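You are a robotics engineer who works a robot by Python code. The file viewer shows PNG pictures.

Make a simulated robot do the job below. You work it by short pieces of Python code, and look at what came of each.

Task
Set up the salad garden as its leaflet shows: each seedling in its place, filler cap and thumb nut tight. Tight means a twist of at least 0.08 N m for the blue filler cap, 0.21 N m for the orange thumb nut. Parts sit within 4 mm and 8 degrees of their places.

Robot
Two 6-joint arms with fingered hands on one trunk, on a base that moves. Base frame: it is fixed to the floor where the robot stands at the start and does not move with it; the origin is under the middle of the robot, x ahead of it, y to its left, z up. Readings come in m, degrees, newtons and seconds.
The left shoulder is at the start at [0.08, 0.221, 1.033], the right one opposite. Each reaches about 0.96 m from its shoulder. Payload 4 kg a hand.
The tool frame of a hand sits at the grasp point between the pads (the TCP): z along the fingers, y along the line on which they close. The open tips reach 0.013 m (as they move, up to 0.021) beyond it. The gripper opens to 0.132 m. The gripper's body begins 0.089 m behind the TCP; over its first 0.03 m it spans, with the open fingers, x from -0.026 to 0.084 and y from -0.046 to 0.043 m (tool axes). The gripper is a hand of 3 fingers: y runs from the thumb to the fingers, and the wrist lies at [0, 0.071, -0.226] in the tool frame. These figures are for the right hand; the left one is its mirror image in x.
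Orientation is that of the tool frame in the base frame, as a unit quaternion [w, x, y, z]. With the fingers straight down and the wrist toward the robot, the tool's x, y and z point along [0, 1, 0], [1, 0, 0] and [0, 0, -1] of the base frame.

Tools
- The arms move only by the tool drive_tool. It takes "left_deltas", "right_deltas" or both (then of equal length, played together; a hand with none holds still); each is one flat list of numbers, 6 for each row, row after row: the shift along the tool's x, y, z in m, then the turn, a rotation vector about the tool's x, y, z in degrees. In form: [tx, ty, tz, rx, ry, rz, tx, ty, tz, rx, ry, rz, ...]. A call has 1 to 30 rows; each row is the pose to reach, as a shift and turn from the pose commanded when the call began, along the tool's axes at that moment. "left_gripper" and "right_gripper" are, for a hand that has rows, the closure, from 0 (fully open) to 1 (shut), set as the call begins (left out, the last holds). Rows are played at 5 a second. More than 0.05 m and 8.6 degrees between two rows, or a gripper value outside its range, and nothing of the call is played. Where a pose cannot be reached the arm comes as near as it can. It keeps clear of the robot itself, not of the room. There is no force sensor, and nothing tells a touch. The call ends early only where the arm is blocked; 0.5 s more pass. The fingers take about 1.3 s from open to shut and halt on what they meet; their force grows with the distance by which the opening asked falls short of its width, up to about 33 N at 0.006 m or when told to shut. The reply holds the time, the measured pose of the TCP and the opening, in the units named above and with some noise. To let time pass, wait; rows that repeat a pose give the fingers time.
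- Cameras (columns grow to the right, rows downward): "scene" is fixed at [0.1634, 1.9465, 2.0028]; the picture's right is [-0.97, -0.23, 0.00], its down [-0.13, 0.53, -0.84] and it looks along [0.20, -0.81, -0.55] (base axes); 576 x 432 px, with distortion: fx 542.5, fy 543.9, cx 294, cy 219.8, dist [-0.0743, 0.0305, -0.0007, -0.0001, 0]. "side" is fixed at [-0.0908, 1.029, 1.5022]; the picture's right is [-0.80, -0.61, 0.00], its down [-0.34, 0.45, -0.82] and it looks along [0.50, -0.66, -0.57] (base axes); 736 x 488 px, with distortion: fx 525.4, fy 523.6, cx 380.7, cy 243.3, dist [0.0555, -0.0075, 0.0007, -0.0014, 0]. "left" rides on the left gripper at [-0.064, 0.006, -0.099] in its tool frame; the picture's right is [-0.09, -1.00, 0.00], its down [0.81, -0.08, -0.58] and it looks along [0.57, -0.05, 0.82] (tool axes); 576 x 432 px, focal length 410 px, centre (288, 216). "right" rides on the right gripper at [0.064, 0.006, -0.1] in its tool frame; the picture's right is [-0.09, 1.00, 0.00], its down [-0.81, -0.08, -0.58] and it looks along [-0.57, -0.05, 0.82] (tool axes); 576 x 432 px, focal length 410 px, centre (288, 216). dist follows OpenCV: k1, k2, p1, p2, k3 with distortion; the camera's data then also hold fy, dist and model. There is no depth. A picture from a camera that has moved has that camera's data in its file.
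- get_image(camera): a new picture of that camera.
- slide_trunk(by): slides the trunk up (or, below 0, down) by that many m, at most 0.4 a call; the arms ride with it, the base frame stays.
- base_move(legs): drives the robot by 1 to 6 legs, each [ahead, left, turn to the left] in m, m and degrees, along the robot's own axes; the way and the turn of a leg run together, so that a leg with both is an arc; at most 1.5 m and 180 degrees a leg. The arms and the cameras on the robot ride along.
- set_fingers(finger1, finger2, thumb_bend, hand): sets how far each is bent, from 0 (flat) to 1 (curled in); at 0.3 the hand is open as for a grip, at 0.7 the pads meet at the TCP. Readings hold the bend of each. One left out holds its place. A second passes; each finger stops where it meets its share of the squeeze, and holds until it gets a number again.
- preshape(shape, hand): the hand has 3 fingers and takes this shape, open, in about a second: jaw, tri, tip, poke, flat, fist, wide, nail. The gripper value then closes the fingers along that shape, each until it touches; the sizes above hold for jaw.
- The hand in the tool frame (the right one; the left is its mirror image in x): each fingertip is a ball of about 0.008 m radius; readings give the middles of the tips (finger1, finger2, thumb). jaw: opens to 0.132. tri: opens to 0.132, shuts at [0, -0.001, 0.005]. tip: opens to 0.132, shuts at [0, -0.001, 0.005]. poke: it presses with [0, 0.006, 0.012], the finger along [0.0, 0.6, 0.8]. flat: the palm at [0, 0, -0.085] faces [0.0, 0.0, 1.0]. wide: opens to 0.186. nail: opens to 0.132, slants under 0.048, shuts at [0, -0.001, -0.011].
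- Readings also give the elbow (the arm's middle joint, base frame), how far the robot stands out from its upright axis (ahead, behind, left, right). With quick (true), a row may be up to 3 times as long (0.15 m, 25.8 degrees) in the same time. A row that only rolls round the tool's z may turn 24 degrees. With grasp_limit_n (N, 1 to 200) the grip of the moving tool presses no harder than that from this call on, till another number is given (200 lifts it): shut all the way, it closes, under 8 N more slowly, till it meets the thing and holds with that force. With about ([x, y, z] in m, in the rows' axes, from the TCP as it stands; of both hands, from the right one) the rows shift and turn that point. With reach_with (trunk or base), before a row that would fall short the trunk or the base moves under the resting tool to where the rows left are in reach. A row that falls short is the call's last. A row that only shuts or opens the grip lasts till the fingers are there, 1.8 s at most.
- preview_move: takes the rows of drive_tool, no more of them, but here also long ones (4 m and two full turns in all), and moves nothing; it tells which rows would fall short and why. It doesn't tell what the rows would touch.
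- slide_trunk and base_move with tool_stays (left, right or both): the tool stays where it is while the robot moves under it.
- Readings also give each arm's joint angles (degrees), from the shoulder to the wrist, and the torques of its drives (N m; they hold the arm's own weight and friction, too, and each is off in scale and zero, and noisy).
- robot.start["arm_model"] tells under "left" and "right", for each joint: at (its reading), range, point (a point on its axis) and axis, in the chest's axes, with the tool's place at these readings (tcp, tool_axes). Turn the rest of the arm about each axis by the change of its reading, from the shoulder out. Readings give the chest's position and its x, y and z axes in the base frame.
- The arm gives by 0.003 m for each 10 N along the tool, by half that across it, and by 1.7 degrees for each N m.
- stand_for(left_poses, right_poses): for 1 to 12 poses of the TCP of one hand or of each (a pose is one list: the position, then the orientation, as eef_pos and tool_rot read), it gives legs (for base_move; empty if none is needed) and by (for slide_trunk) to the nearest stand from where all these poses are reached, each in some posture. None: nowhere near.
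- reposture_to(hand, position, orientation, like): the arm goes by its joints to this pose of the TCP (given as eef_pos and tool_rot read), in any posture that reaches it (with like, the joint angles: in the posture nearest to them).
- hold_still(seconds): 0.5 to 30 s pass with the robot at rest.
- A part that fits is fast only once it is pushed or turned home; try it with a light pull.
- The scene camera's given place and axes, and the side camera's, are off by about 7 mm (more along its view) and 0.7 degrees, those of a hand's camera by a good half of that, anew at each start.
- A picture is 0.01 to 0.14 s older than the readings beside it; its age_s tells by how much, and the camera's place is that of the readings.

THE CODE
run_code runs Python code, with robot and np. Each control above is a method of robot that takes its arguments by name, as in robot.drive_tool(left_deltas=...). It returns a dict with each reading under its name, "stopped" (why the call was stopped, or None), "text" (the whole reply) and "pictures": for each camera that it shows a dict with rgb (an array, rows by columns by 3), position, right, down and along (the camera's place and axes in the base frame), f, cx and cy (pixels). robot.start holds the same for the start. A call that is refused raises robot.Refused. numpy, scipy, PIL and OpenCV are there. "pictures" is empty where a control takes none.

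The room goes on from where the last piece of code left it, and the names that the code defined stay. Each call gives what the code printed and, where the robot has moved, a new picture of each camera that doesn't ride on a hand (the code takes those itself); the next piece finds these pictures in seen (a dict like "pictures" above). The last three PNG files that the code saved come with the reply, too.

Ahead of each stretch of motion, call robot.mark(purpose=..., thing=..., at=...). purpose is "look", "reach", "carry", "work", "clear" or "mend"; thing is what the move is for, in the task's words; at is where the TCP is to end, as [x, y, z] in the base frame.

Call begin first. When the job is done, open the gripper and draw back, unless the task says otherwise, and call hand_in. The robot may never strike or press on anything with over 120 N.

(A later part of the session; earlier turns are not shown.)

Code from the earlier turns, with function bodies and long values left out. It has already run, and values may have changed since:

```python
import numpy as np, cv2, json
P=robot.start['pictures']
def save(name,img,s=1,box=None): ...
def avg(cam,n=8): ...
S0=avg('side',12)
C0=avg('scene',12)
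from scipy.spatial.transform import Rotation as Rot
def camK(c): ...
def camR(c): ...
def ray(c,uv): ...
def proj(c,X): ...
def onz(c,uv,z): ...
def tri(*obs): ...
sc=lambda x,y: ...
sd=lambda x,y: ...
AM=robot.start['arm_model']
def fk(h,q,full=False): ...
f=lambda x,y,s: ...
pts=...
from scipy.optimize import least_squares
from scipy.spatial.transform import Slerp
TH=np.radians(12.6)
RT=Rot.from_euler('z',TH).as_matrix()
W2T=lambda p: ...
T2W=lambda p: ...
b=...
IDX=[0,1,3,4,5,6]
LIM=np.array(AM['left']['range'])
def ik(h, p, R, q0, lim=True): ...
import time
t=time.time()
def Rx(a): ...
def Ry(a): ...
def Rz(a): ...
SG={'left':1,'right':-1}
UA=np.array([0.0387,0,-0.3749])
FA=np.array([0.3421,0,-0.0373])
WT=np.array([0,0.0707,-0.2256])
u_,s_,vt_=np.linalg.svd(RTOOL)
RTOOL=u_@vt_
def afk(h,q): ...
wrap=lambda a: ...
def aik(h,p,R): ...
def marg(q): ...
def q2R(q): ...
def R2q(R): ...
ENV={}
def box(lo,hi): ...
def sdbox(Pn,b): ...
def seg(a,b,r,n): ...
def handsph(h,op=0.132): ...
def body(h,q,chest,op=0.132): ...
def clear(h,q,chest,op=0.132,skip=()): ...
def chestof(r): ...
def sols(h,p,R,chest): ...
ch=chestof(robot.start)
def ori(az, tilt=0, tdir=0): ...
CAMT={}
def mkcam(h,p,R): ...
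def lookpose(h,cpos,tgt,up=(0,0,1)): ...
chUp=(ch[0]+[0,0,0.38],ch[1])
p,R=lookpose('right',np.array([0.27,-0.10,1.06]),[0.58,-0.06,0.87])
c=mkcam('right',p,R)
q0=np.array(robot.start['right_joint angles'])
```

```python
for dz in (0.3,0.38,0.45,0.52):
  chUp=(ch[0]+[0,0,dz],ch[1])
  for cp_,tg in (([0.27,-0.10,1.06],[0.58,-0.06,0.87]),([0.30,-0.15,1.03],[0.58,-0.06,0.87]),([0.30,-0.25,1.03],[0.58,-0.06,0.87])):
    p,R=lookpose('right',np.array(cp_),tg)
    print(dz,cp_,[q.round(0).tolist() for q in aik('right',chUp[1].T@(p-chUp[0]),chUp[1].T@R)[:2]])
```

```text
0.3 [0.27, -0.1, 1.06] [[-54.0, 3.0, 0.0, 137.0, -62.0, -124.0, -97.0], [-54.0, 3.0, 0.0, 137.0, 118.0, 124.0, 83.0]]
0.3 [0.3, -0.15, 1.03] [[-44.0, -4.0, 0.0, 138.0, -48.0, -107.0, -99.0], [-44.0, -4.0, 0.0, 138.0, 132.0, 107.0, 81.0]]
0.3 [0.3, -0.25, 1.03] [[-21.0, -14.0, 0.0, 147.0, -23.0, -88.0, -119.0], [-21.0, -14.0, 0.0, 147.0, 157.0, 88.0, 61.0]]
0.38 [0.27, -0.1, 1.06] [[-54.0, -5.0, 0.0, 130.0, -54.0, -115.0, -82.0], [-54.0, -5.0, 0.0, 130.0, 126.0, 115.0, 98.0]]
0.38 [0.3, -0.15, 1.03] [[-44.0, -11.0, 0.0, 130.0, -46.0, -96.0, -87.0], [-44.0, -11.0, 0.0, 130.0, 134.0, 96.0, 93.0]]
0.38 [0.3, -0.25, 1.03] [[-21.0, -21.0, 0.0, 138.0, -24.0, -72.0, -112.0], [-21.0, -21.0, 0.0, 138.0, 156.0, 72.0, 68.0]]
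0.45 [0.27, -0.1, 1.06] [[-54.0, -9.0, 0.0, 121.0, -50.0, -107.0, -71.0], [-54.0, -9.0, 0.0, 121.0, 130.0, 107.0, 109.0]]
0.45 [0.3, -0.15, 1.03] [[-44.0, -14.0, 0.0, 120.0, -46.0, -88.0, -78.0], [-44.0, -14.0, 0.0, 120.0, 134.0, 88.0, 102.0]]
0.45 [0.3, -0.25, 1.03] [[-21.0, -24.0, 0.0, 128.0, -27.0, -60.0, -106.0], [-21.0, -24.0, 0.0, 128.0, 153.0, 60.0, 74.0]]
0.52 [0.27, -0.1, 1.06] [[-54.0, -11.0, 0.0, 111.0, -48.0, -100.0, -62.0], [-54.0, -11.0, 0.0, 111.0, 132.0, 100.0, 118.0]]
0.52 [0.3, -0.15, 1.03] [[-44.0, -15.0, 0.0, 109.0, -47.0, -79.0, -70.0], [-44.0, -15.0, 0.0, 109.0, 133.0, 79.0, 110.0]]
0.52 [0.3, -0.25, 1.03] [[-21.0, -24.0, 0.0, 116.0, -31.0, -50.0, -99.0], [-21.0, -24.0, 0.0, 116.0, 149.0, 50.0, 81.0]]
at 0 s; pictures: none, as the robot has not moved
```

```python
ST={'r':robot.start,'cmd':{}}
def meas(h,r=None):
    r=r or ST['r'];return W2T(np.array(r[h+'_eef_pos'])),RT.T@q2R(r[h+'_tool_rot'])
def upd(r,reset=()):
    if 'left_eef_pos' in r: ST['r']=r
    for h in reset: ST['cmd'][h]=meas(h)
    return r
upd(robot.start,SG)
def rang(A,B): return np.degrees(Rot.from_matrix(A.T@B).magnitude())
def status(hs=SG):
    r=ST['r']
    for h in hs:
        p,R=meas(h);pc,Rc=ST['cmd'][h]
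        print(h,'p',p,'err mm',((p-pc)*1000).round(1),'rot',(np.degrees(Rot.from_matrix(R@Rc.T).as_rotvec())).round(1),'open',r[h+'_opening'],'q',r[h+'_joint angles'])
    print('t',r['clock'],'stopped',r['stopped'],'chest',chestof(r)[0])
def path(start,wps,v=0.04,w=7.5,n=None,blend=0.04,ease=True):
    # polyline with rounded corners; returns rows (p,R)
    W=[start]+[(np.array(p,float),R) for p,R in wps]
    L=np.array([max(np.linalg.norm(W[i+1][0]-W[i][0])/v,rang(W[i][1],W[i+1][1])/w,1e-3) for i in range(len(W)-1)])
    T=np.r_[0,np.cumsum(L)];sl=Slerp(T,Rot.from_matrix([x[1] for x in W]));Pp=np.array([x[0] for x in W])
    def at(t):
        bw=min(blend/v,t,T[-1]-t) if len(W)>2 else 0
        ts=np.clip(t+np.linspace(-bw,bw,9),0,T[-1])
        return np.array([np.interp(ts,T,Pp[:,k]).mean() for k in range(3)]),sl(ts).mean().as_matrix()
    if n is None: n=int(np.ceil(T[-1]+(1.0 if ease and T[-1]>1.5 else 0)-1e-6))
    n=max(n,1)
    wt=np.ones(n)
    if ease and n>=3: wt[0]=wt[-1]=0.5
    s=np.cumsum(wt)/wt.sum()
    return [at(x*T[-1]) for x in s]
def check(h,rows,chest=None,q0=None,op=None,skip=(),verbose=False):
    chest=chest or chestof(ST['r']);q=np.array(ST['r'][h+'_joint angles'] if q0 is None else q0,float)
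    op=ST['r'][h+'_opening'] if op is None else op
    wc=(9,);wm=99;js=0
    for i,(p,R) in enumerate(rows):
        ss=aik(h,chest[1].T@(p-chest[0]),chest[1].T@R)
        if not ss: print(h,'row',i,'UNREACHABLE');return None
        qn=min(ss,key=lambda x:np.abs(x-q).max());js=max(js,np.abs(qn-q).max());q=qn
        c=clear(h,q,chest,op,skip);wm=min(wm,marg(q))
        if c[0]<wc[0]:wc=c+(i,)
        if verbose: print(i,p,q.round(0),c)
    print(h,'rows',len(rows),'clear',wc,'joint margin',round(wm,1),'max step',round(js,1),'end q',q.round(0));return q
def deltas(h,rows):
    p0,R0=ST['cmd'][h];o=[]
    for p,R in rows: o+=list(R0.T@(p-p0))+list(np.degrees(Rot.from_matrix(R0.T@R).as_rotvec()))
    return [float(x) for x in o]
def drive(left=None,right=None,lg=None,rg=None,**kw):
    rows={'left':left,'right':right};n=max(len(x) for x in rows.values() if x)
    rows={h:x+[x[-1]]*(n-len(x)) for h,x in rows.items() if x}
    k=int(np.ceil(n/30));m=int(np.ceil(n/k))
    for i in range(0,n,m):
        a=dict(kw)
        for h,x in rows.items(): a[h+'_deltas']=deltas(h,x[i:i+m])
        if i==0:
            if lg is not None:a['left_gripper']=float(lg)
            if rg is not None:a['right_gripper']=float(rg)
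        r=upd(robot.drive_tool(**a))
        for h,x in rows.items(): ST['cmd'][h]=x[i:i+m][-1]
        if r['stopped']: print('STOPPED',r['stopped'],r['text']);upd(r,rows.keys());break
    return r
def mark(purpose,thing,p): robot.mark(purpose=purpose,thing=thing,at=[float(x) for x in T2W(p)])
pL,RL=ST['cmd']['left']
rowsL=path(ST['cmd']['left'],[(pL+[-0.12,0.02,0.07],RL)])
check('left',rowsL,verbose=True)
q=check('left',rowsL)
for dz in np.linspace(0,0.4,9): print(clear('left',q,(ch[0]+[0,0,dz],ch[1])))
```

```text
0 [0.3521 0.3596 0.5116] [  35.  -25.    0.  131.  -29. -110.  -37.] (0.01, 'legL', 37)
1 [0.3221 0.3646 0.5291] [  40.  -29.    0.  136.  -29. -109.  -42.] (0.04, 'legL', 37)
2 [0.2921 0.3696 0.5465] [  46.  -33.    0.  141.  -29. -107.  -48.] (0.07, 'legL', 37)
3 [0.2621 0.3746 0.564 ] [  54.  -36.    0.  145.  -28. -105.  -56.] (0.101, 'legL', 37)
4 [0.2471 0.3771 0.5728] [  59.  -37.    0.  148.  -28. -103.  -60.] (0.116, 'legL', 37)
left rows 5 clear (0.01, 'legL', 37, 0) joint margin -0.6 max step 8.2 end q [  59.  -37.    0.  148.  -28. -103.  -60.]
left rows 5 clear (0.01, 'legL', 37, 0) joint margin -0.6 max step 8.2 end q [  59.  -37.    0.  148.  -28. -103.  -60.]
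(0.116, 'legL', 37)
(0.116, 'legL', 37)
(0.116, 'legL', 37)
(0.102, 'table', 37)
(0.102, 'table', 37)
(0.115, 'table', 46)
(0.142, 'table', 46)
(0.178, 'table', 46)
(0.22, 'table', 46)
at 0 s; pictures: none, as the robot has not moved
```

```python
rowsL=path(ST['cmd']['left'],[(pL+[-0.085,0.03,0.02],RL)])
q=check('left',rowsL)
print([clear('left',q,(ch[0]+[0,0,dz],ch[1]))[0] for dz in np.linspace(0,0.4,9)])
mark('reach','pump',rowsL[-1][0]+[0,0,0.4])
drive(left=rowsL);status()
r=upd(robot.slide_trunk(by=0.4),SG);print(r['text']);status()
```

```text
left rows 4 clear (0.01, 'legL', 37, 0) joint margin 5.7 max step 7.3 end q [  53.  -33.    0.  137.  -28. -101.  -52.]
[0.083, 0.083, 0.083, 0.083, 0.069, 0.069, 0.084, 0.117, 0.159]
left p [0.3608 0.3604 0.5047] err mm [ 78.7 -26.7 -18.1] rot [-0.  0. -0.] open 0.1319 q [34.7, -23.9, 0.0, 128.9, -28.3, -109.9, -36.2]
right p [ 0.2225 -0.258   1.0773] err mm [-0.1 -0.2 -0.3] rot [0. 0. 0.] open 0.1316 q [-3.8, 75.6, 0.0, 129.4, -2.7, 115.0, 1.8]
t 0.7 stopped None chest [0.0022 0.0005 1.0331]
clock: 5.9
left_eef_pos: [0.2731, 0.4282, 0.904]
left_tool_rot: [-0.005, 0.685, 0.686, 0.247]
left_opening: 0.1314
left_shape: jaw
left_bend: [0.3, 0.3, 0.3]
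left_fingertips: [[-0.0114, 0.0738, 0.0051], [0.0118, 0.0749, 0.0051], [-0.0004, -0.0745, 0.004]]
left_joint angles: [34.5, -24.0, 0.0, 129.1, -28.4, -110.0, -36.1]
left_joint torques: [-0.33, 0.81, -0.13, 8.22, -0.48, -0.05, 0.0]
left_elbow: [-0.014, 0.1546, 1.0766]
right_eef_pos: [0.2733, -0.2034, 1.4759]
right_tool_rot: [0.0, 0.707, 0.707, 0.0]
right_opening: 0.1316
right_shape: jaw
right_bend: [0.3, 0.3, 0.3]
right_fingertips: [[0.0118, 0.0733, 0.0045], [-0.0122, 0.0747, 0.0052], [-0.0004, -0.0746, 0.0038]]
right_joint angles: [-3.8, 75.6, 0.0, 129.4, -2.7, 115.0, 1.8]
right_joint torques: [-1.29, 18.32, 1.69, -2.13, -0.25, -0.33, -0.04]
right_elbow: [0.4526, -0.197, 1.3752]
trunk travel left (down, up): [-0.686, 0.154]
robot x, y, heading: [-0.0015, -0.0005, -0.1]
stands out: [0.525, 0.29, 0.448, 0.297]
chest position: [0.0025, 0.0008, 1.4325]
chest axes: [[1.0, 0.0, -0.0018], [0.0, 1.0, -0.0002], [0.0018, 0.0002, 1.0]]
left p [0.3599 0.3583 0.904 ] err mm [0. 0. 0.] rot [0. 0. 0.] open 0.1314 q [34.5, -24.0, 0.0, 129.1, -28.4, -110.0, -36.1]
right p [ 0.2223 -0.2581  1.4759] err mm [0. 0. 0.] rot [0. 0. 0.] open 0.1316 q [-3.8, 75.6, 0.0, 129.4, -2.7, 115.0, 1.8]
t 5.9 stopped None chest [0.0026 0.0002 1.4325]
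at 6 s; pictures: scene, side
```

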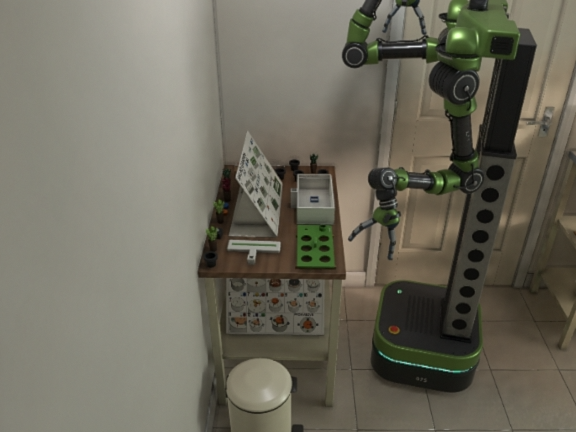

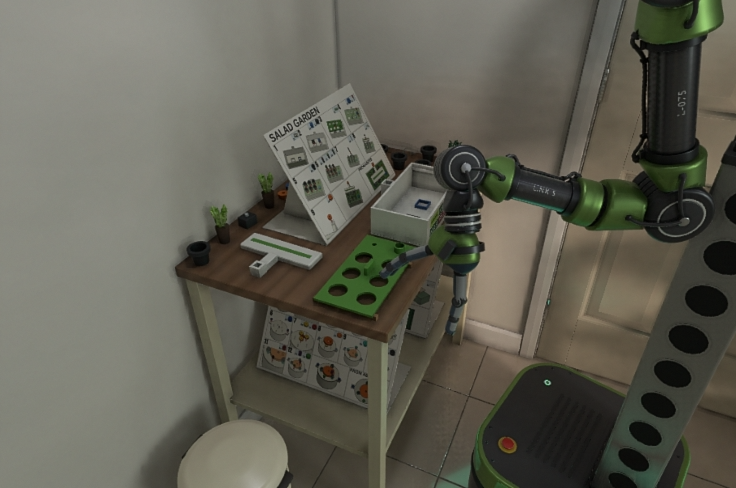

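```python
S1=avg('side',6);C1=avg('scene',6)
def dif(a,b):
    a=a.astype(float);b=b.astype(float);b=b*a.mean()/b.mean();return np.clip(128+3*(b-a),0,255)
save('d1.png',dif(S0['rgb'],S1['rgb']),2.5,(150,60,520,420))
save('d2.png',dif(C0['rgb'],C1['rgb']),4,(180,110,380,350))
p,R=ST['cmd']['left']
r=robot.preview_move(left_deltas=deltas('left',path((p,R),[(p+[-0.08,0.03,0.02],R)])));print(r)
```

```text
{'stopped': None, 'text': "left hand would fall short: row 1, 2, 3, 4 (row 1: the arm would meet the robot's body; short by 0.014 m and 0.0 degrees; no clear posture reaches the last pose from here; it does with the base 0.1 m ahead and 0.0 to the left; it does with the tool turned by [1.0, -14.0, -5.0] degrees about the base axes; with reach_with the robot looks for a place from which the rows are in reach)\nleft fingertips at the last pose, as now bent (base frame): [[0.26, 0.427, 0.942], [0.259, 0.45, 0.95], [0.119, 0.447, 0.897]]", 'left hand would fall short': "row 1, 2, 3, 4 (row 1: the arm would meet the robot's body; short by 0.014 m and 0.0 degrees; no clear posture reaches the last pose from here; it does with the base 0.1 m ahead and 0.0 to the left; it does with the tool turned by [1.0, -14.0, -5.0] degrees about the base axes; with reach_with the robot looks for a place from which the rows are in reach)", 'left fingertips at the last pose, as now bent (base frame)': [[0.26, 0.427, 0.942], [0.259, 0.45, 0.95], [0.119, 0.447, 0.897]], 'pictures': {}}
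at 6 s; pictures: scene, side, d1.png, d2.png
```

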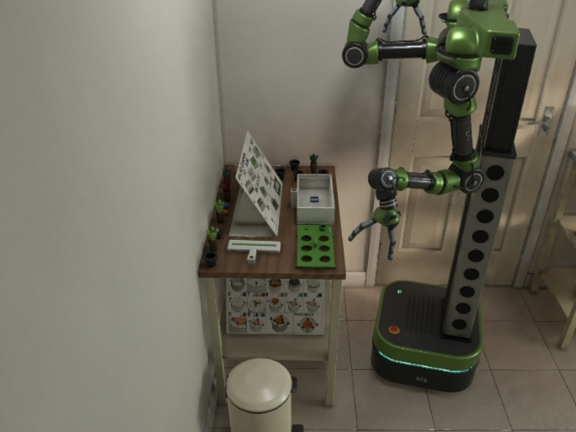

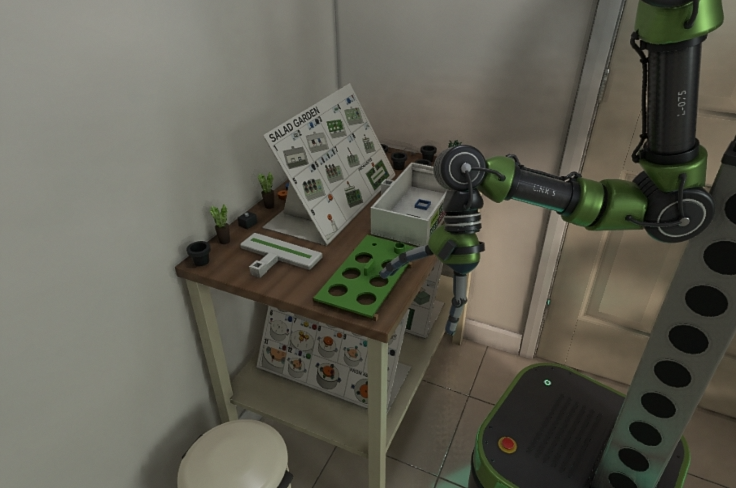

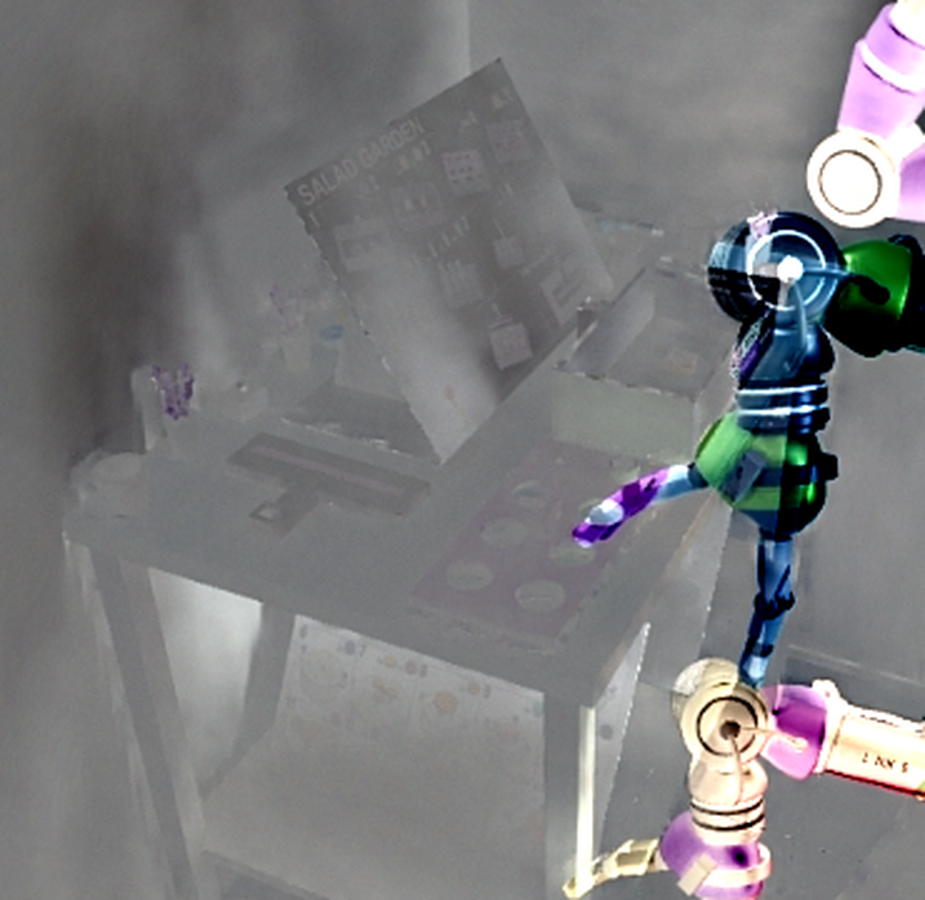

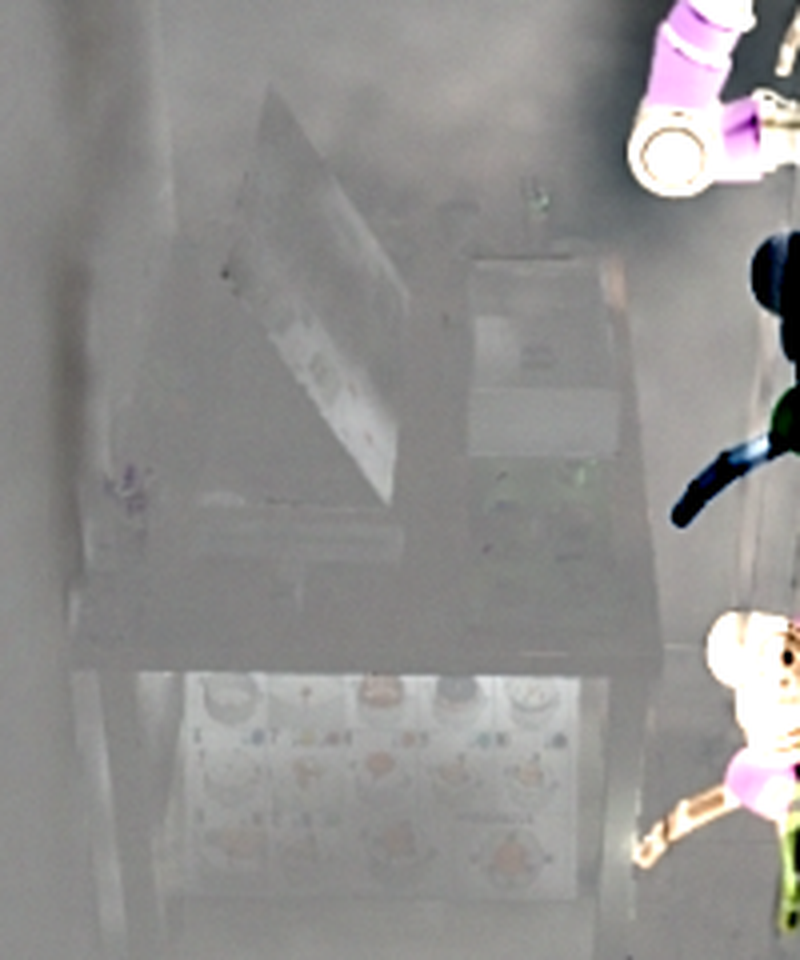

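```python
def preview(left=None,right=None):
    rows={'left':left,'right':right};n=max(len(x) for x in rows.values() if x)
    rows={h:x+[x[-1]]*(n-len(x)) for h,x in rows.items() if x}
    idx=np.unique(np.linspace(0,n-1,min(n,30)).round().astype(int))
    r=robot.preview_move(**{h+'_deltas':deltas(h,[x[i] for i in idx]) for h,x in rows.items()})
    bad=[f'{k}: {v}' for k,v in r.items() if 'short' in k]
    return bad
def drive(left=None,right=None,lg=None,rg=None,tol=0.006,force=False,**kw):
    bad=preview(left,right)
    if bad and not force: raise RuntimeError(str(bad))
    rows={'left':left,'right':right};n=max(len(x) for x in rows.values() if x)
    rows={h:x+[x[-1]]*(n-len(x)) for h,x in rows.items() if x}
    k=int(np.ceil(n/30));m=int(np.ceil(n/k))
    for i in range(0,n,m):
        a=dict(kw)
        for h,x in rows.items(): a[h+'_deltas']=deltas(h,x[i:i+m])
        if i==0:
            if lg is not None:a['left_gripper']=float(lg)
            if rg is not None:a['right_gripper']=float(rg)
        r=upd(robot.drive_tool(**a))
        for h,x in rows.items(): ST['cmd'][h]=x[i:i+m][-1]
        extra={k_:v for k_,v in r.items() if k_ not in robot.start}
        if extra: print('EXTRA',extra)
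        err=max(np.linalg.norm(meas(h)[0]-ST['cmd'][h][0]) for h in rows)
        if r['stopped'] or err>tol:
            status(rows.keys());print(r['text'][:600])
            raise RuntimeError('stopped or off: %s %.4f'%(r['stopped'],err))
    return r
ch=chestof(ST['r'])
pR1,RR1=lookpose('right',np.array([0.31,-0.15,1.03]),[0.58,-0.06,0.87]);print(pR1,RR1)
q0=np.array(ST['r']['right_joint angles'])
for q1 in sols('right',pR1,RR1,ch):
    print('path',q1.round(0))
    for s in np.linspace(0,1,9):
        q=q0+(q1-q0)*s;print(ch[1]@afk('right',q)['p']+ch[0],clear('right',q,ch))
```

```text
[ 0.4052 -0.118   0.9682] [[-0.8226 -0.3958  0.4083]
 [-0.3734  0.9175  0.137 ]
 [-0.4288 -0.0398 -0.9025]]
path [-43. -10.   0. 126. -45. -93. -86.]
[ 0.2208 -0.2572  1.4764] (0.073, 'rwall', 6)
[ 0.1551 -0.1959  1.514 ] (0.105, 'rwall', 6)
[ 0.1571 -0.1462  1.6003] (0.135, 'rwall', 6)
[ 0.2455 -0.1037  1.6701] (0.158, 'rwall', 0)
[ 0.3909 -0.0634  1.6603] (0.158, 'rwall', 0)
[ 0.5282 -0.0301  1.5439] (0.158, 'rwall', 0)
[ 0.5909 -0.0203  1.3451] (0.158, 'rwall', 0)
[ 0.5453 -0.0498  1.1291] (0.15, 'rwall', 6)
[ 0.4052 -0.118   0.9682] (0.082, 'tank', 55)
path [-43. -10.   0. 126. 135.  93.  94.]
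[ 0.2208 -0.2572  1.4764] (0.073, 'rwall', 6)
[ 0.2227 -0.3082  1.4511] (0.105, 'rwall', 6)
[ 0.2567 -0.3547  1.4298] (0.07, 'rwall', 55)
[ 0.3191 -0.3806  1.3983] (0.029, 'rwall', 55)
[ 0.3936 -0.3744  1.3454] (0.02, 'rwall', 55)
[ 0.457  -0.3337  1.2673] (0.049, 'rwall', 55)
[ 0.4869 -0.2666  1.1695] (0.108, 'rwall', 55)
[ 0.4699 -0.1887  1.0646] (0.145, 'tank', 37)
[ 0.4052 -0.118   0.9682] (0.082, 'tank', 55)
at 6 s; pictures: none, as the robot has not moved
```

```python
from scipy.interpolate import PchipInterpolator
def qpose(h,q,chest): a=afk(h,q);return chest[1]@a['p']+chest[0],chest[1]@a['R']
def resample(poses,v=0.04,w=7.5):
    d=np.array([max(np.linalg.norm(a[0]-b[0])/v,rang(a[1],b[1])/w) for a,b in zip(poses[:-1],poses[1:])]);T=np.r_[0,np.cumsum(d)]
    n=int(np.ceil(T[-1]+1));wt=np.ones(n);wt[0]=wt[-1]=0.5;s=np.cumsum(wt)/wt.sum()*T[-1]
    return np.interp(s,T,np.linspace(0,1,len(poses)))
def jpath(h,qs,chest,v=0.04,w=7.5,ts=None):
    ts=np.linspace(0,1,len(qs)) if ts is None else ts
    fq=PchipInterpolator(ts,np.array(qs,float));s=resample([qpose(h,fq(t),chest) for t in np.linspace(0,1,400)],v,w)
    return [qpose(h,fq(t),chest) for t in s],[fq(t) for t in s]
q1=sols('right',pR1,RR1,ch)[0]
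qs=[q0,[-12,38,0,122,-3,45,0],[-20,15,0,118,-3,-12,0],[-32,0,0,122,-22,-62,-40],q1]
rows,Q=jpath('right',qs,ch,v=0.045,w=8.2)
check('right',rows,verbose=True)
print(preview(right=rows))
```

```text
0 [ 0.2135 -0.2547  1.476 ] [ -4.  74.   0. 129.  -3. 113.   2.] (0.075, 'rwall', 6)
1 [ 0.1997 -0.2501  1.4777] [ -5.  71.   0. 129.  -3. 108.   2.] (0.078, 'rwall', 6)
2 [ 0.1875 -0.246   1.4826] [ -5.  69.   0. 128.  -3. 103.   1.] (0.082, 'rwall', 6)
3 [ 0.1773 -0.2424  1.4904] [ -6.  66.   0. 127.  -3.  98.   1.] (0.086, 'rwall', 6)
4 [ 0.1695 -0.2393  1.5006] [ -6.  63.   0. 127.  -3.  94.   1.] (0.09, 'rwall', 6)
5 [ 0.1646 -0.2368  1.5128] [ -7.  61.   0. 126.  -3.  89.   1.] (0.094, 'rwall', 6)
6 [ 0.1629 -0.2346  1.5266] [ -7.  58.   0. 126.  -3.  84.   1.] (0.098, 'rwall', 6)
7 [ 0.1646 -0.2329  1.5415] [ -8.  55.   0. 125.  -3.  79.   1.] (0.102, 'rwall', 6)
8 [ 0.1698 -0.2315  1.5568] [ -8.  53.   0. 125.  -3.  74.   0.] (0.106, 'rwall', 6)
9 [ 0.1787 -0.2302  1.5722] [ -9.  50.   0. 124.  -3.  69.   0.] (0.11, 'rwall', 6)
10 [ 0.1911 -0.2291  1.5868] [-10.  47.   0. 124.  -3.  65.   0.] (0.114, 'rwall', 6)
11 [ 0.2071 -0.228   1.6004] [-10.  45.   0. 123.  -3.  60.   0.] (0.117, 'rwall', 6)
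12 [ 0.2265 -0.2267  1.6122] [-11.  42.   0. 123.  -3.  54.   0.] (0.121, 'rwall', 6)
13 [ 0.2489 -0.2251  1.6219] [-11.  40.   0. 122.  -3.  49.   0.] (0.124, 'rwall', 6)
14 [ 0.2741 -0.2232  1.629 ] [-12.  38.   0. 122.  -3.  44.   0.] (0.127, 'rwall', 6)
15 [ 0.3018 -0.2208  1.633 ] [-13.  35.   0. 121.  -3.  39.   0.] (0.13, 'rwall', 6)
16 [ 0.3316 -0.2178  1.6332] [-13.  33.   0. 121.  -3.  34.   0.] (0.133, 'rwall', 6)
17 [ 0.363  -0.2141  1.6295] [-14.  31.   0. 121.  -3.  28.   0.] (0.136, 'rwall', 6)
18 [ 0.3953 -0.2097  1.6215] [-15.  28.   0. 120.  -3.  23.   0.] (0.138, 'rwall', 6)
19 [ 0.4279 -0.2045  1.6092] [-15.  26.   0. 120.  -3.  18.   0.] (0.14, 'rwall', 6)
20 [ 0.4599 -0.1983  1.5926] [-16.  24.   0. 119.  -3.  12.   0.] (0.141, 'rwall', 6)
21 [ 0.4908 -0.1912  1.5717] [-17.  22.   0. 119.  -3.   7.   0.] (0.143, 'rwall', 6)
22 [ 0.5199 -0.1829  1.5468] [-18.  20.   0. 118.  -3.   1.  -0.] (0.145, 'rwall', 6)
23 [ 0.5463 -0.1736  1.5182] [-19.  18.   0. 118.  -3.  -4.   0.] (0.146, 'rwall', 6)
24 [ 0.5694 -0.1629  1.4863] [-20.  16.   0. 118.  -3. -10.   0.] (0.147, 'rwall', 6)
25 [ 0.5884 -0.15    1.4518] [-21.  14.   0. 118.  -3. -16.  -0.] (0.148, 'rwall', 6)
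26 [ 0.602  -0.134   1.4169] [-22.  12.   0. 118.  -4. -22.  -2.] (0.149, 'rwall', 6)
27 [ 0.6105 -0.1173  1.3834] [-23.  10.   0. 119.  -6. -28.  -6.] (0.149, 'rwall', 6)
28 [ 0.6148 -0.1017  1.3514] [-24.   9.   0. 119.  -7. -33.  -9.] (0.149, 'rwall', 6)
29 [ 0.616  -0.0875  1.3206] [-25.   7.   0. 119.  -9. -38. -13.] (0.149, 'rwall', 6)
30 [ 0.6146 -0.0753  1.2905] [-27.   6.   0. 120. -11. -42. -18.] (0.149, 'rwall', 6)
31 [ 0.6109 -0.065   1.2607] [-28.   5.   0. 120. -14. -46. -22.] (0.149, 'rwall', 6)
32 [ 0.605  -0.0568  1.2311] [-29.   3.   0. 121. -16. -51. -27.] (0.148, 'rwall', 6)
33 [ 0.5969 -0.0508  1.2016] [-30.   2.   0. 121. -18. -55. -32.] (0.147, 'rwall', 6)
34 [ 0.5865 -0.047   1.1718] [-31.   1.   0. 122. -20. -59. -36.] (0.145, 'rwall', 6)
35 [ 0.5735 -0.0454  1.1415] [-32.  -0.   0. 122. -23. -63. -41.] (0.144, 'rwall', 6)
36 [ 0.5582 -0.0461  1.1121] [-34.  -2.   0. 123. -25. -67. -46.] (0.142, 'rwall', 6)
37 [ 0.5412 -0.0492  1.0844] [-35.  -3.   0. 123. -27. -71. -51.] (0.139, 'rwall', 6)
38 [ 0.5225 -0.0547  1.0588] [-36.  -4.   0. 123. -30. -75. -56.] (0.137, 'rwall', 6)
39 [ 0.5026 -0.0624  1.0357] [-37.  -5.   0. 124. -32. -79. -61.] (0.122, 'tank', 55)
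40 [ 0.4816 -0.072   1.0153] [-38.  -7.   0. 124. -35. -82. -66.] (0.107, 'tank', 55)
41 [ 0.46   -0.0834  0.9978] [-40.  -8.   0. 125. -38. -86. -72.] (0.095, 'tank', 55)
42 [ 0.438  -0.0963  0.9835] [-41.  -9.   0. 125. -40. -89. -77.] (0.087, 'tank', 55)
43 [ 0.4161 -0.1105  0.9725] [-42. -10.   0. 126. -43. -92. -83.] (0.082, 'tank', 55)
44 [ 0.4052 -0.118   0.9682] [-43. -10.   0. 126. -45. -93. -86.] (0.082, 'tank', 55)
right rows 45 clear (0.075, 'rwall', 6, 0) joint margin 2.4 max step 6.0 end q [-43. -10.   0. 126. -45. -93. -86.]
["right hand would fall short: row 3, 4, 5, 6, 16 (row 3: the arm would meet the robot's body; short by 0.016 m and 9.0 degrees; another posture of the arm reaches the last pose; with reach_with the robot looks for a place from which the rows are in reach)"]
at 6 s; pictures: scene, side
```

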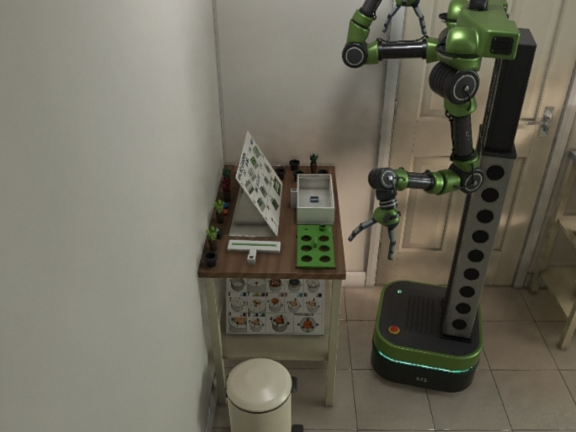

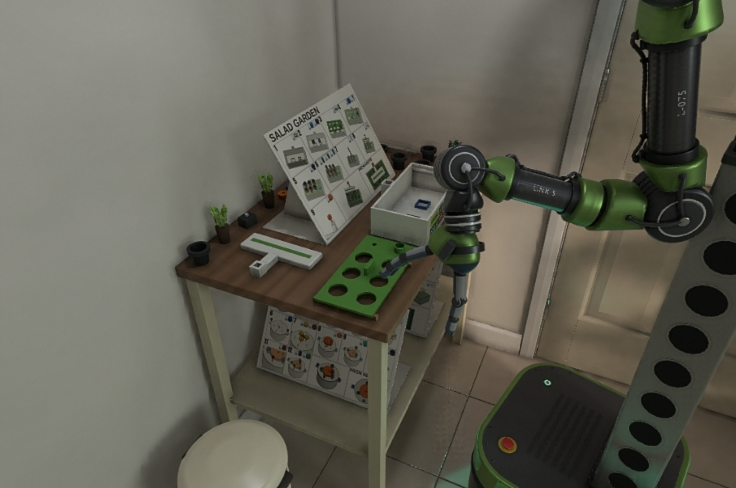

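```python
def prev_all(h,rows):
    out=[]
    idx=np.unique(np.linspace(0,len(rows)-1,min(len(rows),30)).round().astype(int))
    r=robot.preview_move(**{h+'_deltas':deltas(h,[rows[i] for i in idx])});return r['text'][:420],idx
qs=[q0,[-8,52,0,105,-3,80,1],[-14,25,0,100,-3,25,0],[-20,10,0,105,-3,-18,0],[-32,-2,0,116,-22,-62,-40],q1]
rows,Q=jpath('right',qs,ch,v=0.047,w=8.3)
check('right',rows)
t,idx=prev_all('right',rows);print(t);print([(k+1,int(Q[i][5])) for k,i in enumerate(idx)])
print(prev_all('right',rows[:30])[0],[int(q[5]) for q in Q[:30]])
```

```text
right rows 45 clear (0.074, 'rwall', 6, 0) joint margin 1.3 max step 7.1 end q [-43. -10.   0. 126. -45. -93. -86.]
right hand would fall short: row 16 (row 16: joint 5 at its end (1 is at the shoulder); short by 0.064 m and 287.0 degrees; another posture of the arm reaches the last pose; with reach_with the robot looks for a place from which the rows are in reach)
right fingertips at the last pose, as now bent (base frame): [[0.37, 0.028, 0.957], [0.387, 0.041, 0.967], [0.465, -0.087, 0.969]]
[(1, 113), (2, 108), (3, 105), (4, 98), (5, 94), (6, 87), (7, 82), (8, 73), (9, 68), (10, 58), (11, 53), (12, 42), (13, 37), (14, 26), (15, 20), (16, 7), (17, 0), (18, -13), (19, -20), (20, -32), (21, -37), (22, -46), (23, -50), (24, -59), (25, -63), (26, -72), (27, -76), (28, -84), (29, -88), (30, -93)]
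right hand would fall short: row 23 (row 23: joint 5 at its end (1 is at the shoulder); short by 0.032 m and 293.0 degrees; another posture of the arm reaches the last pose; with reach_with the robot looks for a place from which the rows are in reach)
right fingertips at the last pose, as now bent (base frame): [[0.618, 0.048, 1.284], [0.626, 0.026, 1.29], [0.703, 0.04, 1.162]] [113, 111, 108, 105, 101, 98, 94, 91, 87, 82, 78, 73, 68, 63, 58, 53, 48, 42, 37, 31, 26, 20, 14, 7, 0, -5, -13, -20, -26, -32]
at 6 s; pictures: scene, side
```

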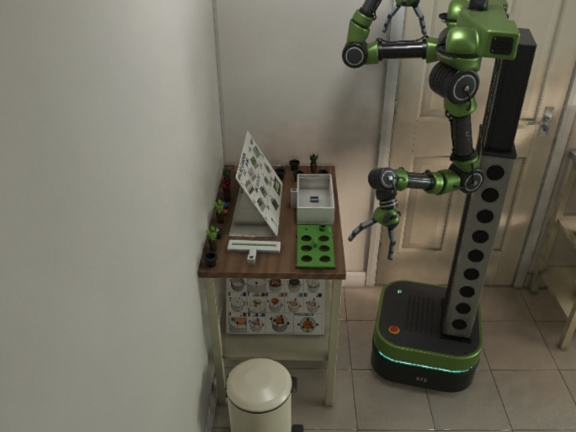

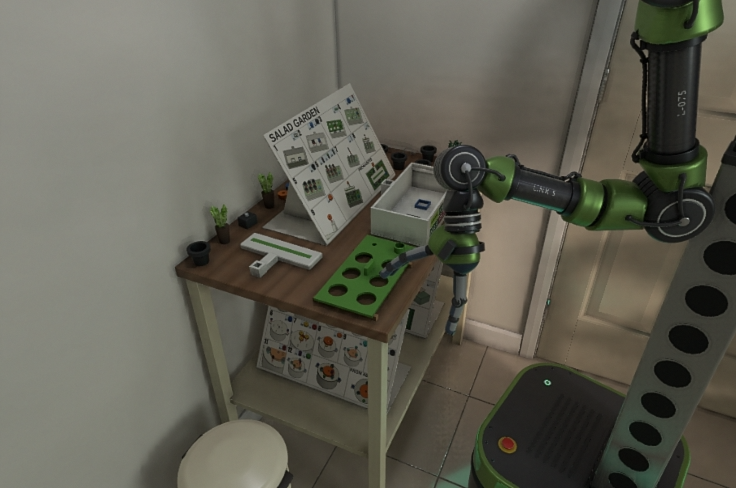

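```python
def deltas(h,rows):
    p0,R0=ST['cmd'][h];o=[];last=np.zeros(3)
    for p,R in rows:
        w=np.degrees(Rot.from_matrix(R0.T@R).as_rotvec());n=np.linalg.norm(w)
        if n>1e-6:
            w2=w*(n-360)/n
            if np.linalg.norm(w2-last)<np.linalg.norm(w-last): w=w2
        last=w;o+=list(R0.T@(p-p0))+list(w)
    return [float(x) for x in o]
print(prev_all('right',rows[:23])[0]);print(prev_all('right',rows[:30])[0]);print(prev_all('right',rows)[0])
```

```text
every row is in reach
right fingertips at the last pose, as now bent (base frame): [[0.552, -0.068, 1.471], [0.558, -0.091, 1.472], [0.699, -0.045, 1.458]]
every row is in reach
right fingertips at the last pose, as now bent (base frame): [[0.618, 0.048, 1.284], [0.626, 0.026, 1.29], [0.703, 0.04, 1.162]]
every row is in reach
right fingertips at the last pose, as now bent (base frame): [[0.37, 0.028, 0.957], [0.387, 0.041, 0.967], [0.465, -0.087, 0.969]]
at 6 s; pictures: scene, side
```

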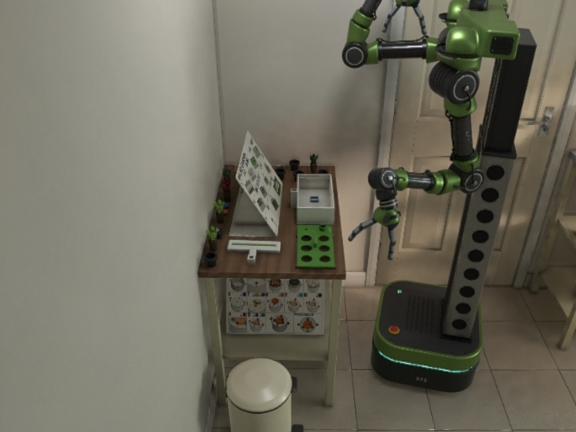

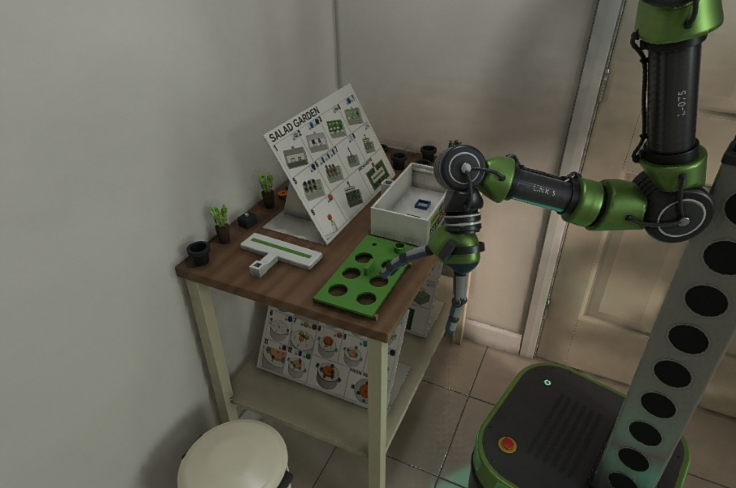

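```python
d=np.array(deltas('right',rows[:28])).reshape(-1,6);print(np.linalg.norm(np.diff(d[:,3:],axis=0),axis=1).max())
mark('look','leaflet and tank label',pR1)
drive(right=rows[:28]);status(['right'])
assert ST['r']['right_joint angles'][5]<0
drive(right=rows[28:]);status()
R1=avg('right',4);save('r1.png',R1['rgb'][::-1,::-1],2.5)
```

```text
9.154070128763637
EXTRA {"right joints allow a turn about the tool's z of": [160.0, -150.0]}
right p [ 0.6592 -0.1485  1.288 ] err mm [-0.7 -3.5  3.4] rot [-0.2  0.2 -0. ] open 0.1316 q [-20.2, 9.4, 0.0, 106.0, -2.4, -21.0, -0.9]
t 12.9 stopped None chest [0.0022 0.0006 1.4325]
EXTRA {"right joints allow a turn about the tool's z of": [30.0, -70.0]}
left p [0.3601 0.3584 0.9045] err mm [0.2 0.1 0.5] rot [-0.2 -0.1 -0.1] open 0.1314 q [34.4, -23.9, 0.0, 129.1, -28.5, -110.2, -36.1]
right p [ 0.4038 -0.1182  0.9711] err mm [-1.4 -0.2  2.9] rot [-0.1  0.1 -0. ] open 0.1316 q [-43.1, -10.5, 0.0, 126.2, -44.9, -94.1, -86.4]
t 16.9 stopped None chest [ 0.002  -0.0008  1.4311]
at 17 s; pictures: scene, side, r1.png
```

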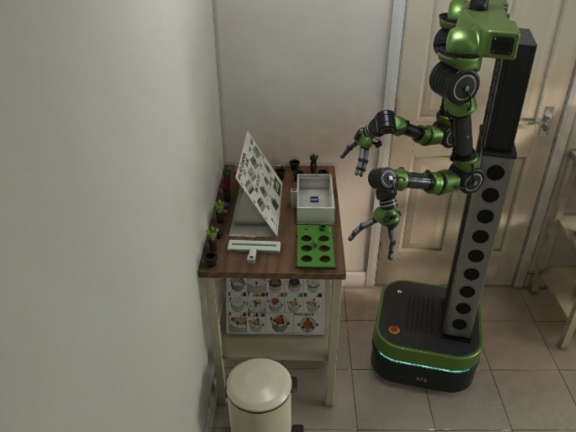

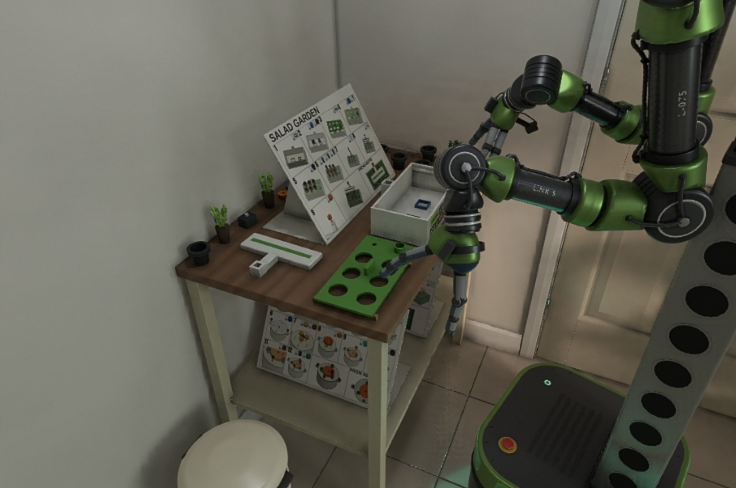

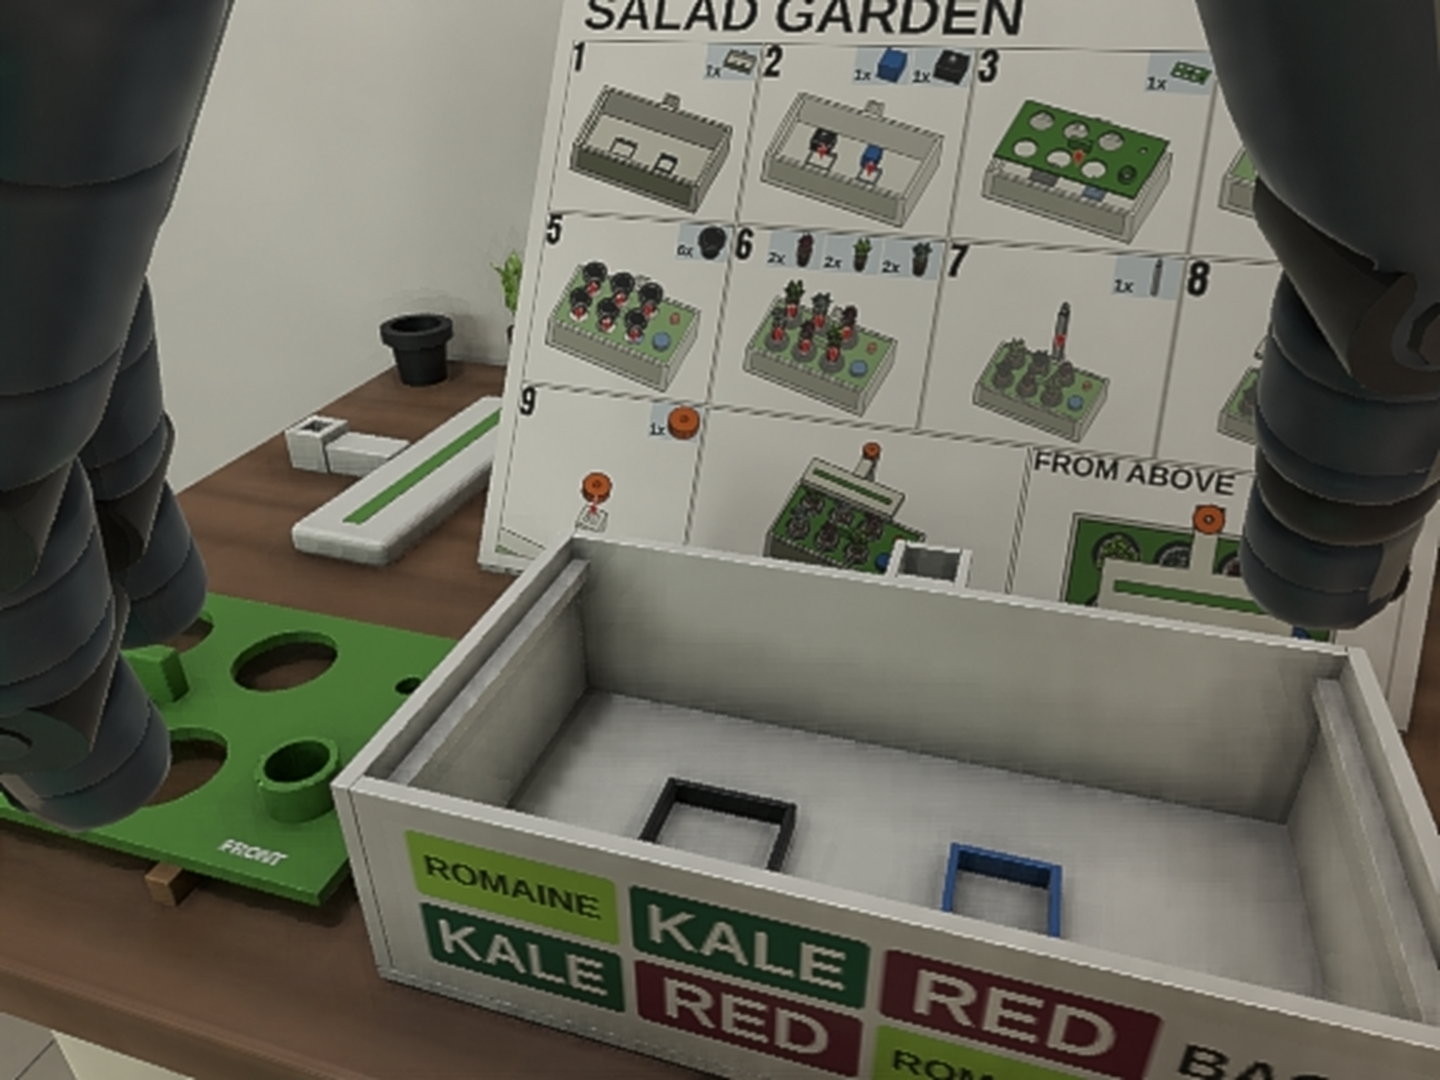

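```python
def basepose():
    x,y,hd=ST['r']['robot x, y, heading'];p=W2T([x,y,0]);return p[0],p[1],hd-np.degrees(TH)
def leg_to(u,v,hd):
    u0,v0,h0=basepose();d=Rz(-h0)@np.array([u-u0,v-v0,0]);th=hd-h0
    a=Rz(-th/2)@d/np.sinc(np.radians(th/2)/np.pi);return [float(a[0]),float(a[1]),float(th)]
def chest_at(u,v,hd,z): return (np.array([u,v,z])+Rz(hd)@np.array([0.0035,0.001,0]),Rz(hd))
lg=leg_to(0.15,-0.02,0);print(lg)
for s in np.linspace(0,1,5):
    c_=chest_at(0.15*s,-0.02*s,-12.7*(1-s),1.432);print([clear(h,np.array(ST['r'][h+'_joint angles']),c_) for h in SG])
mark('reach','pump',[0.42,0.41,0.904])
r=upd(robot.base_move(legs=[lg]),SG);status();print(basepose(),r['stands out'])
R2=avg('right',4);save('r2.png',R2['rgb'][::-1,::-1],2.5)
```

```text
[0.15315060426470092, -0.002959373473156333, 12.7]
[(0.123, 'table', 46), (0.083, 'tank', 55)]
[(0.123, 'table', 46), (0.081, 'tank', 55)]
[(0.123, 'table', 46), (0.071, 'tank', 37)]
[(0.122, 'table', 55), (0.07, 'tank', 37)]
[(0.116, 'table', 55), (0.07, 'tank', 37)]
left p [0.4287 0.4072 0.9046] err mm [0. 0. 0.] rot [0. 0. 0.] open 0.1314 q [34.4, -23.8, 0.0, 129.0, -28.5, -110.2, -36.0]
right p [ 0.5732 -0.0475  0.9701] err mm [0. 0. 0.] rot [0. 0. 0.] open 0.1316 q [-43.1, -10.4, 0.0, 126.3, -44.9, -94.1, -86.4]
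t 18.9 stopped None chest [ 0.1561 -0.0194  1.4324]
(np.float64(0.15107990940638905), np.float64(-0.018605132994882735), np.float64(0.0)) [0.482, 0.29, 0.449, 0.322]
at 19 s; pictures: scene, side, r2.png
```

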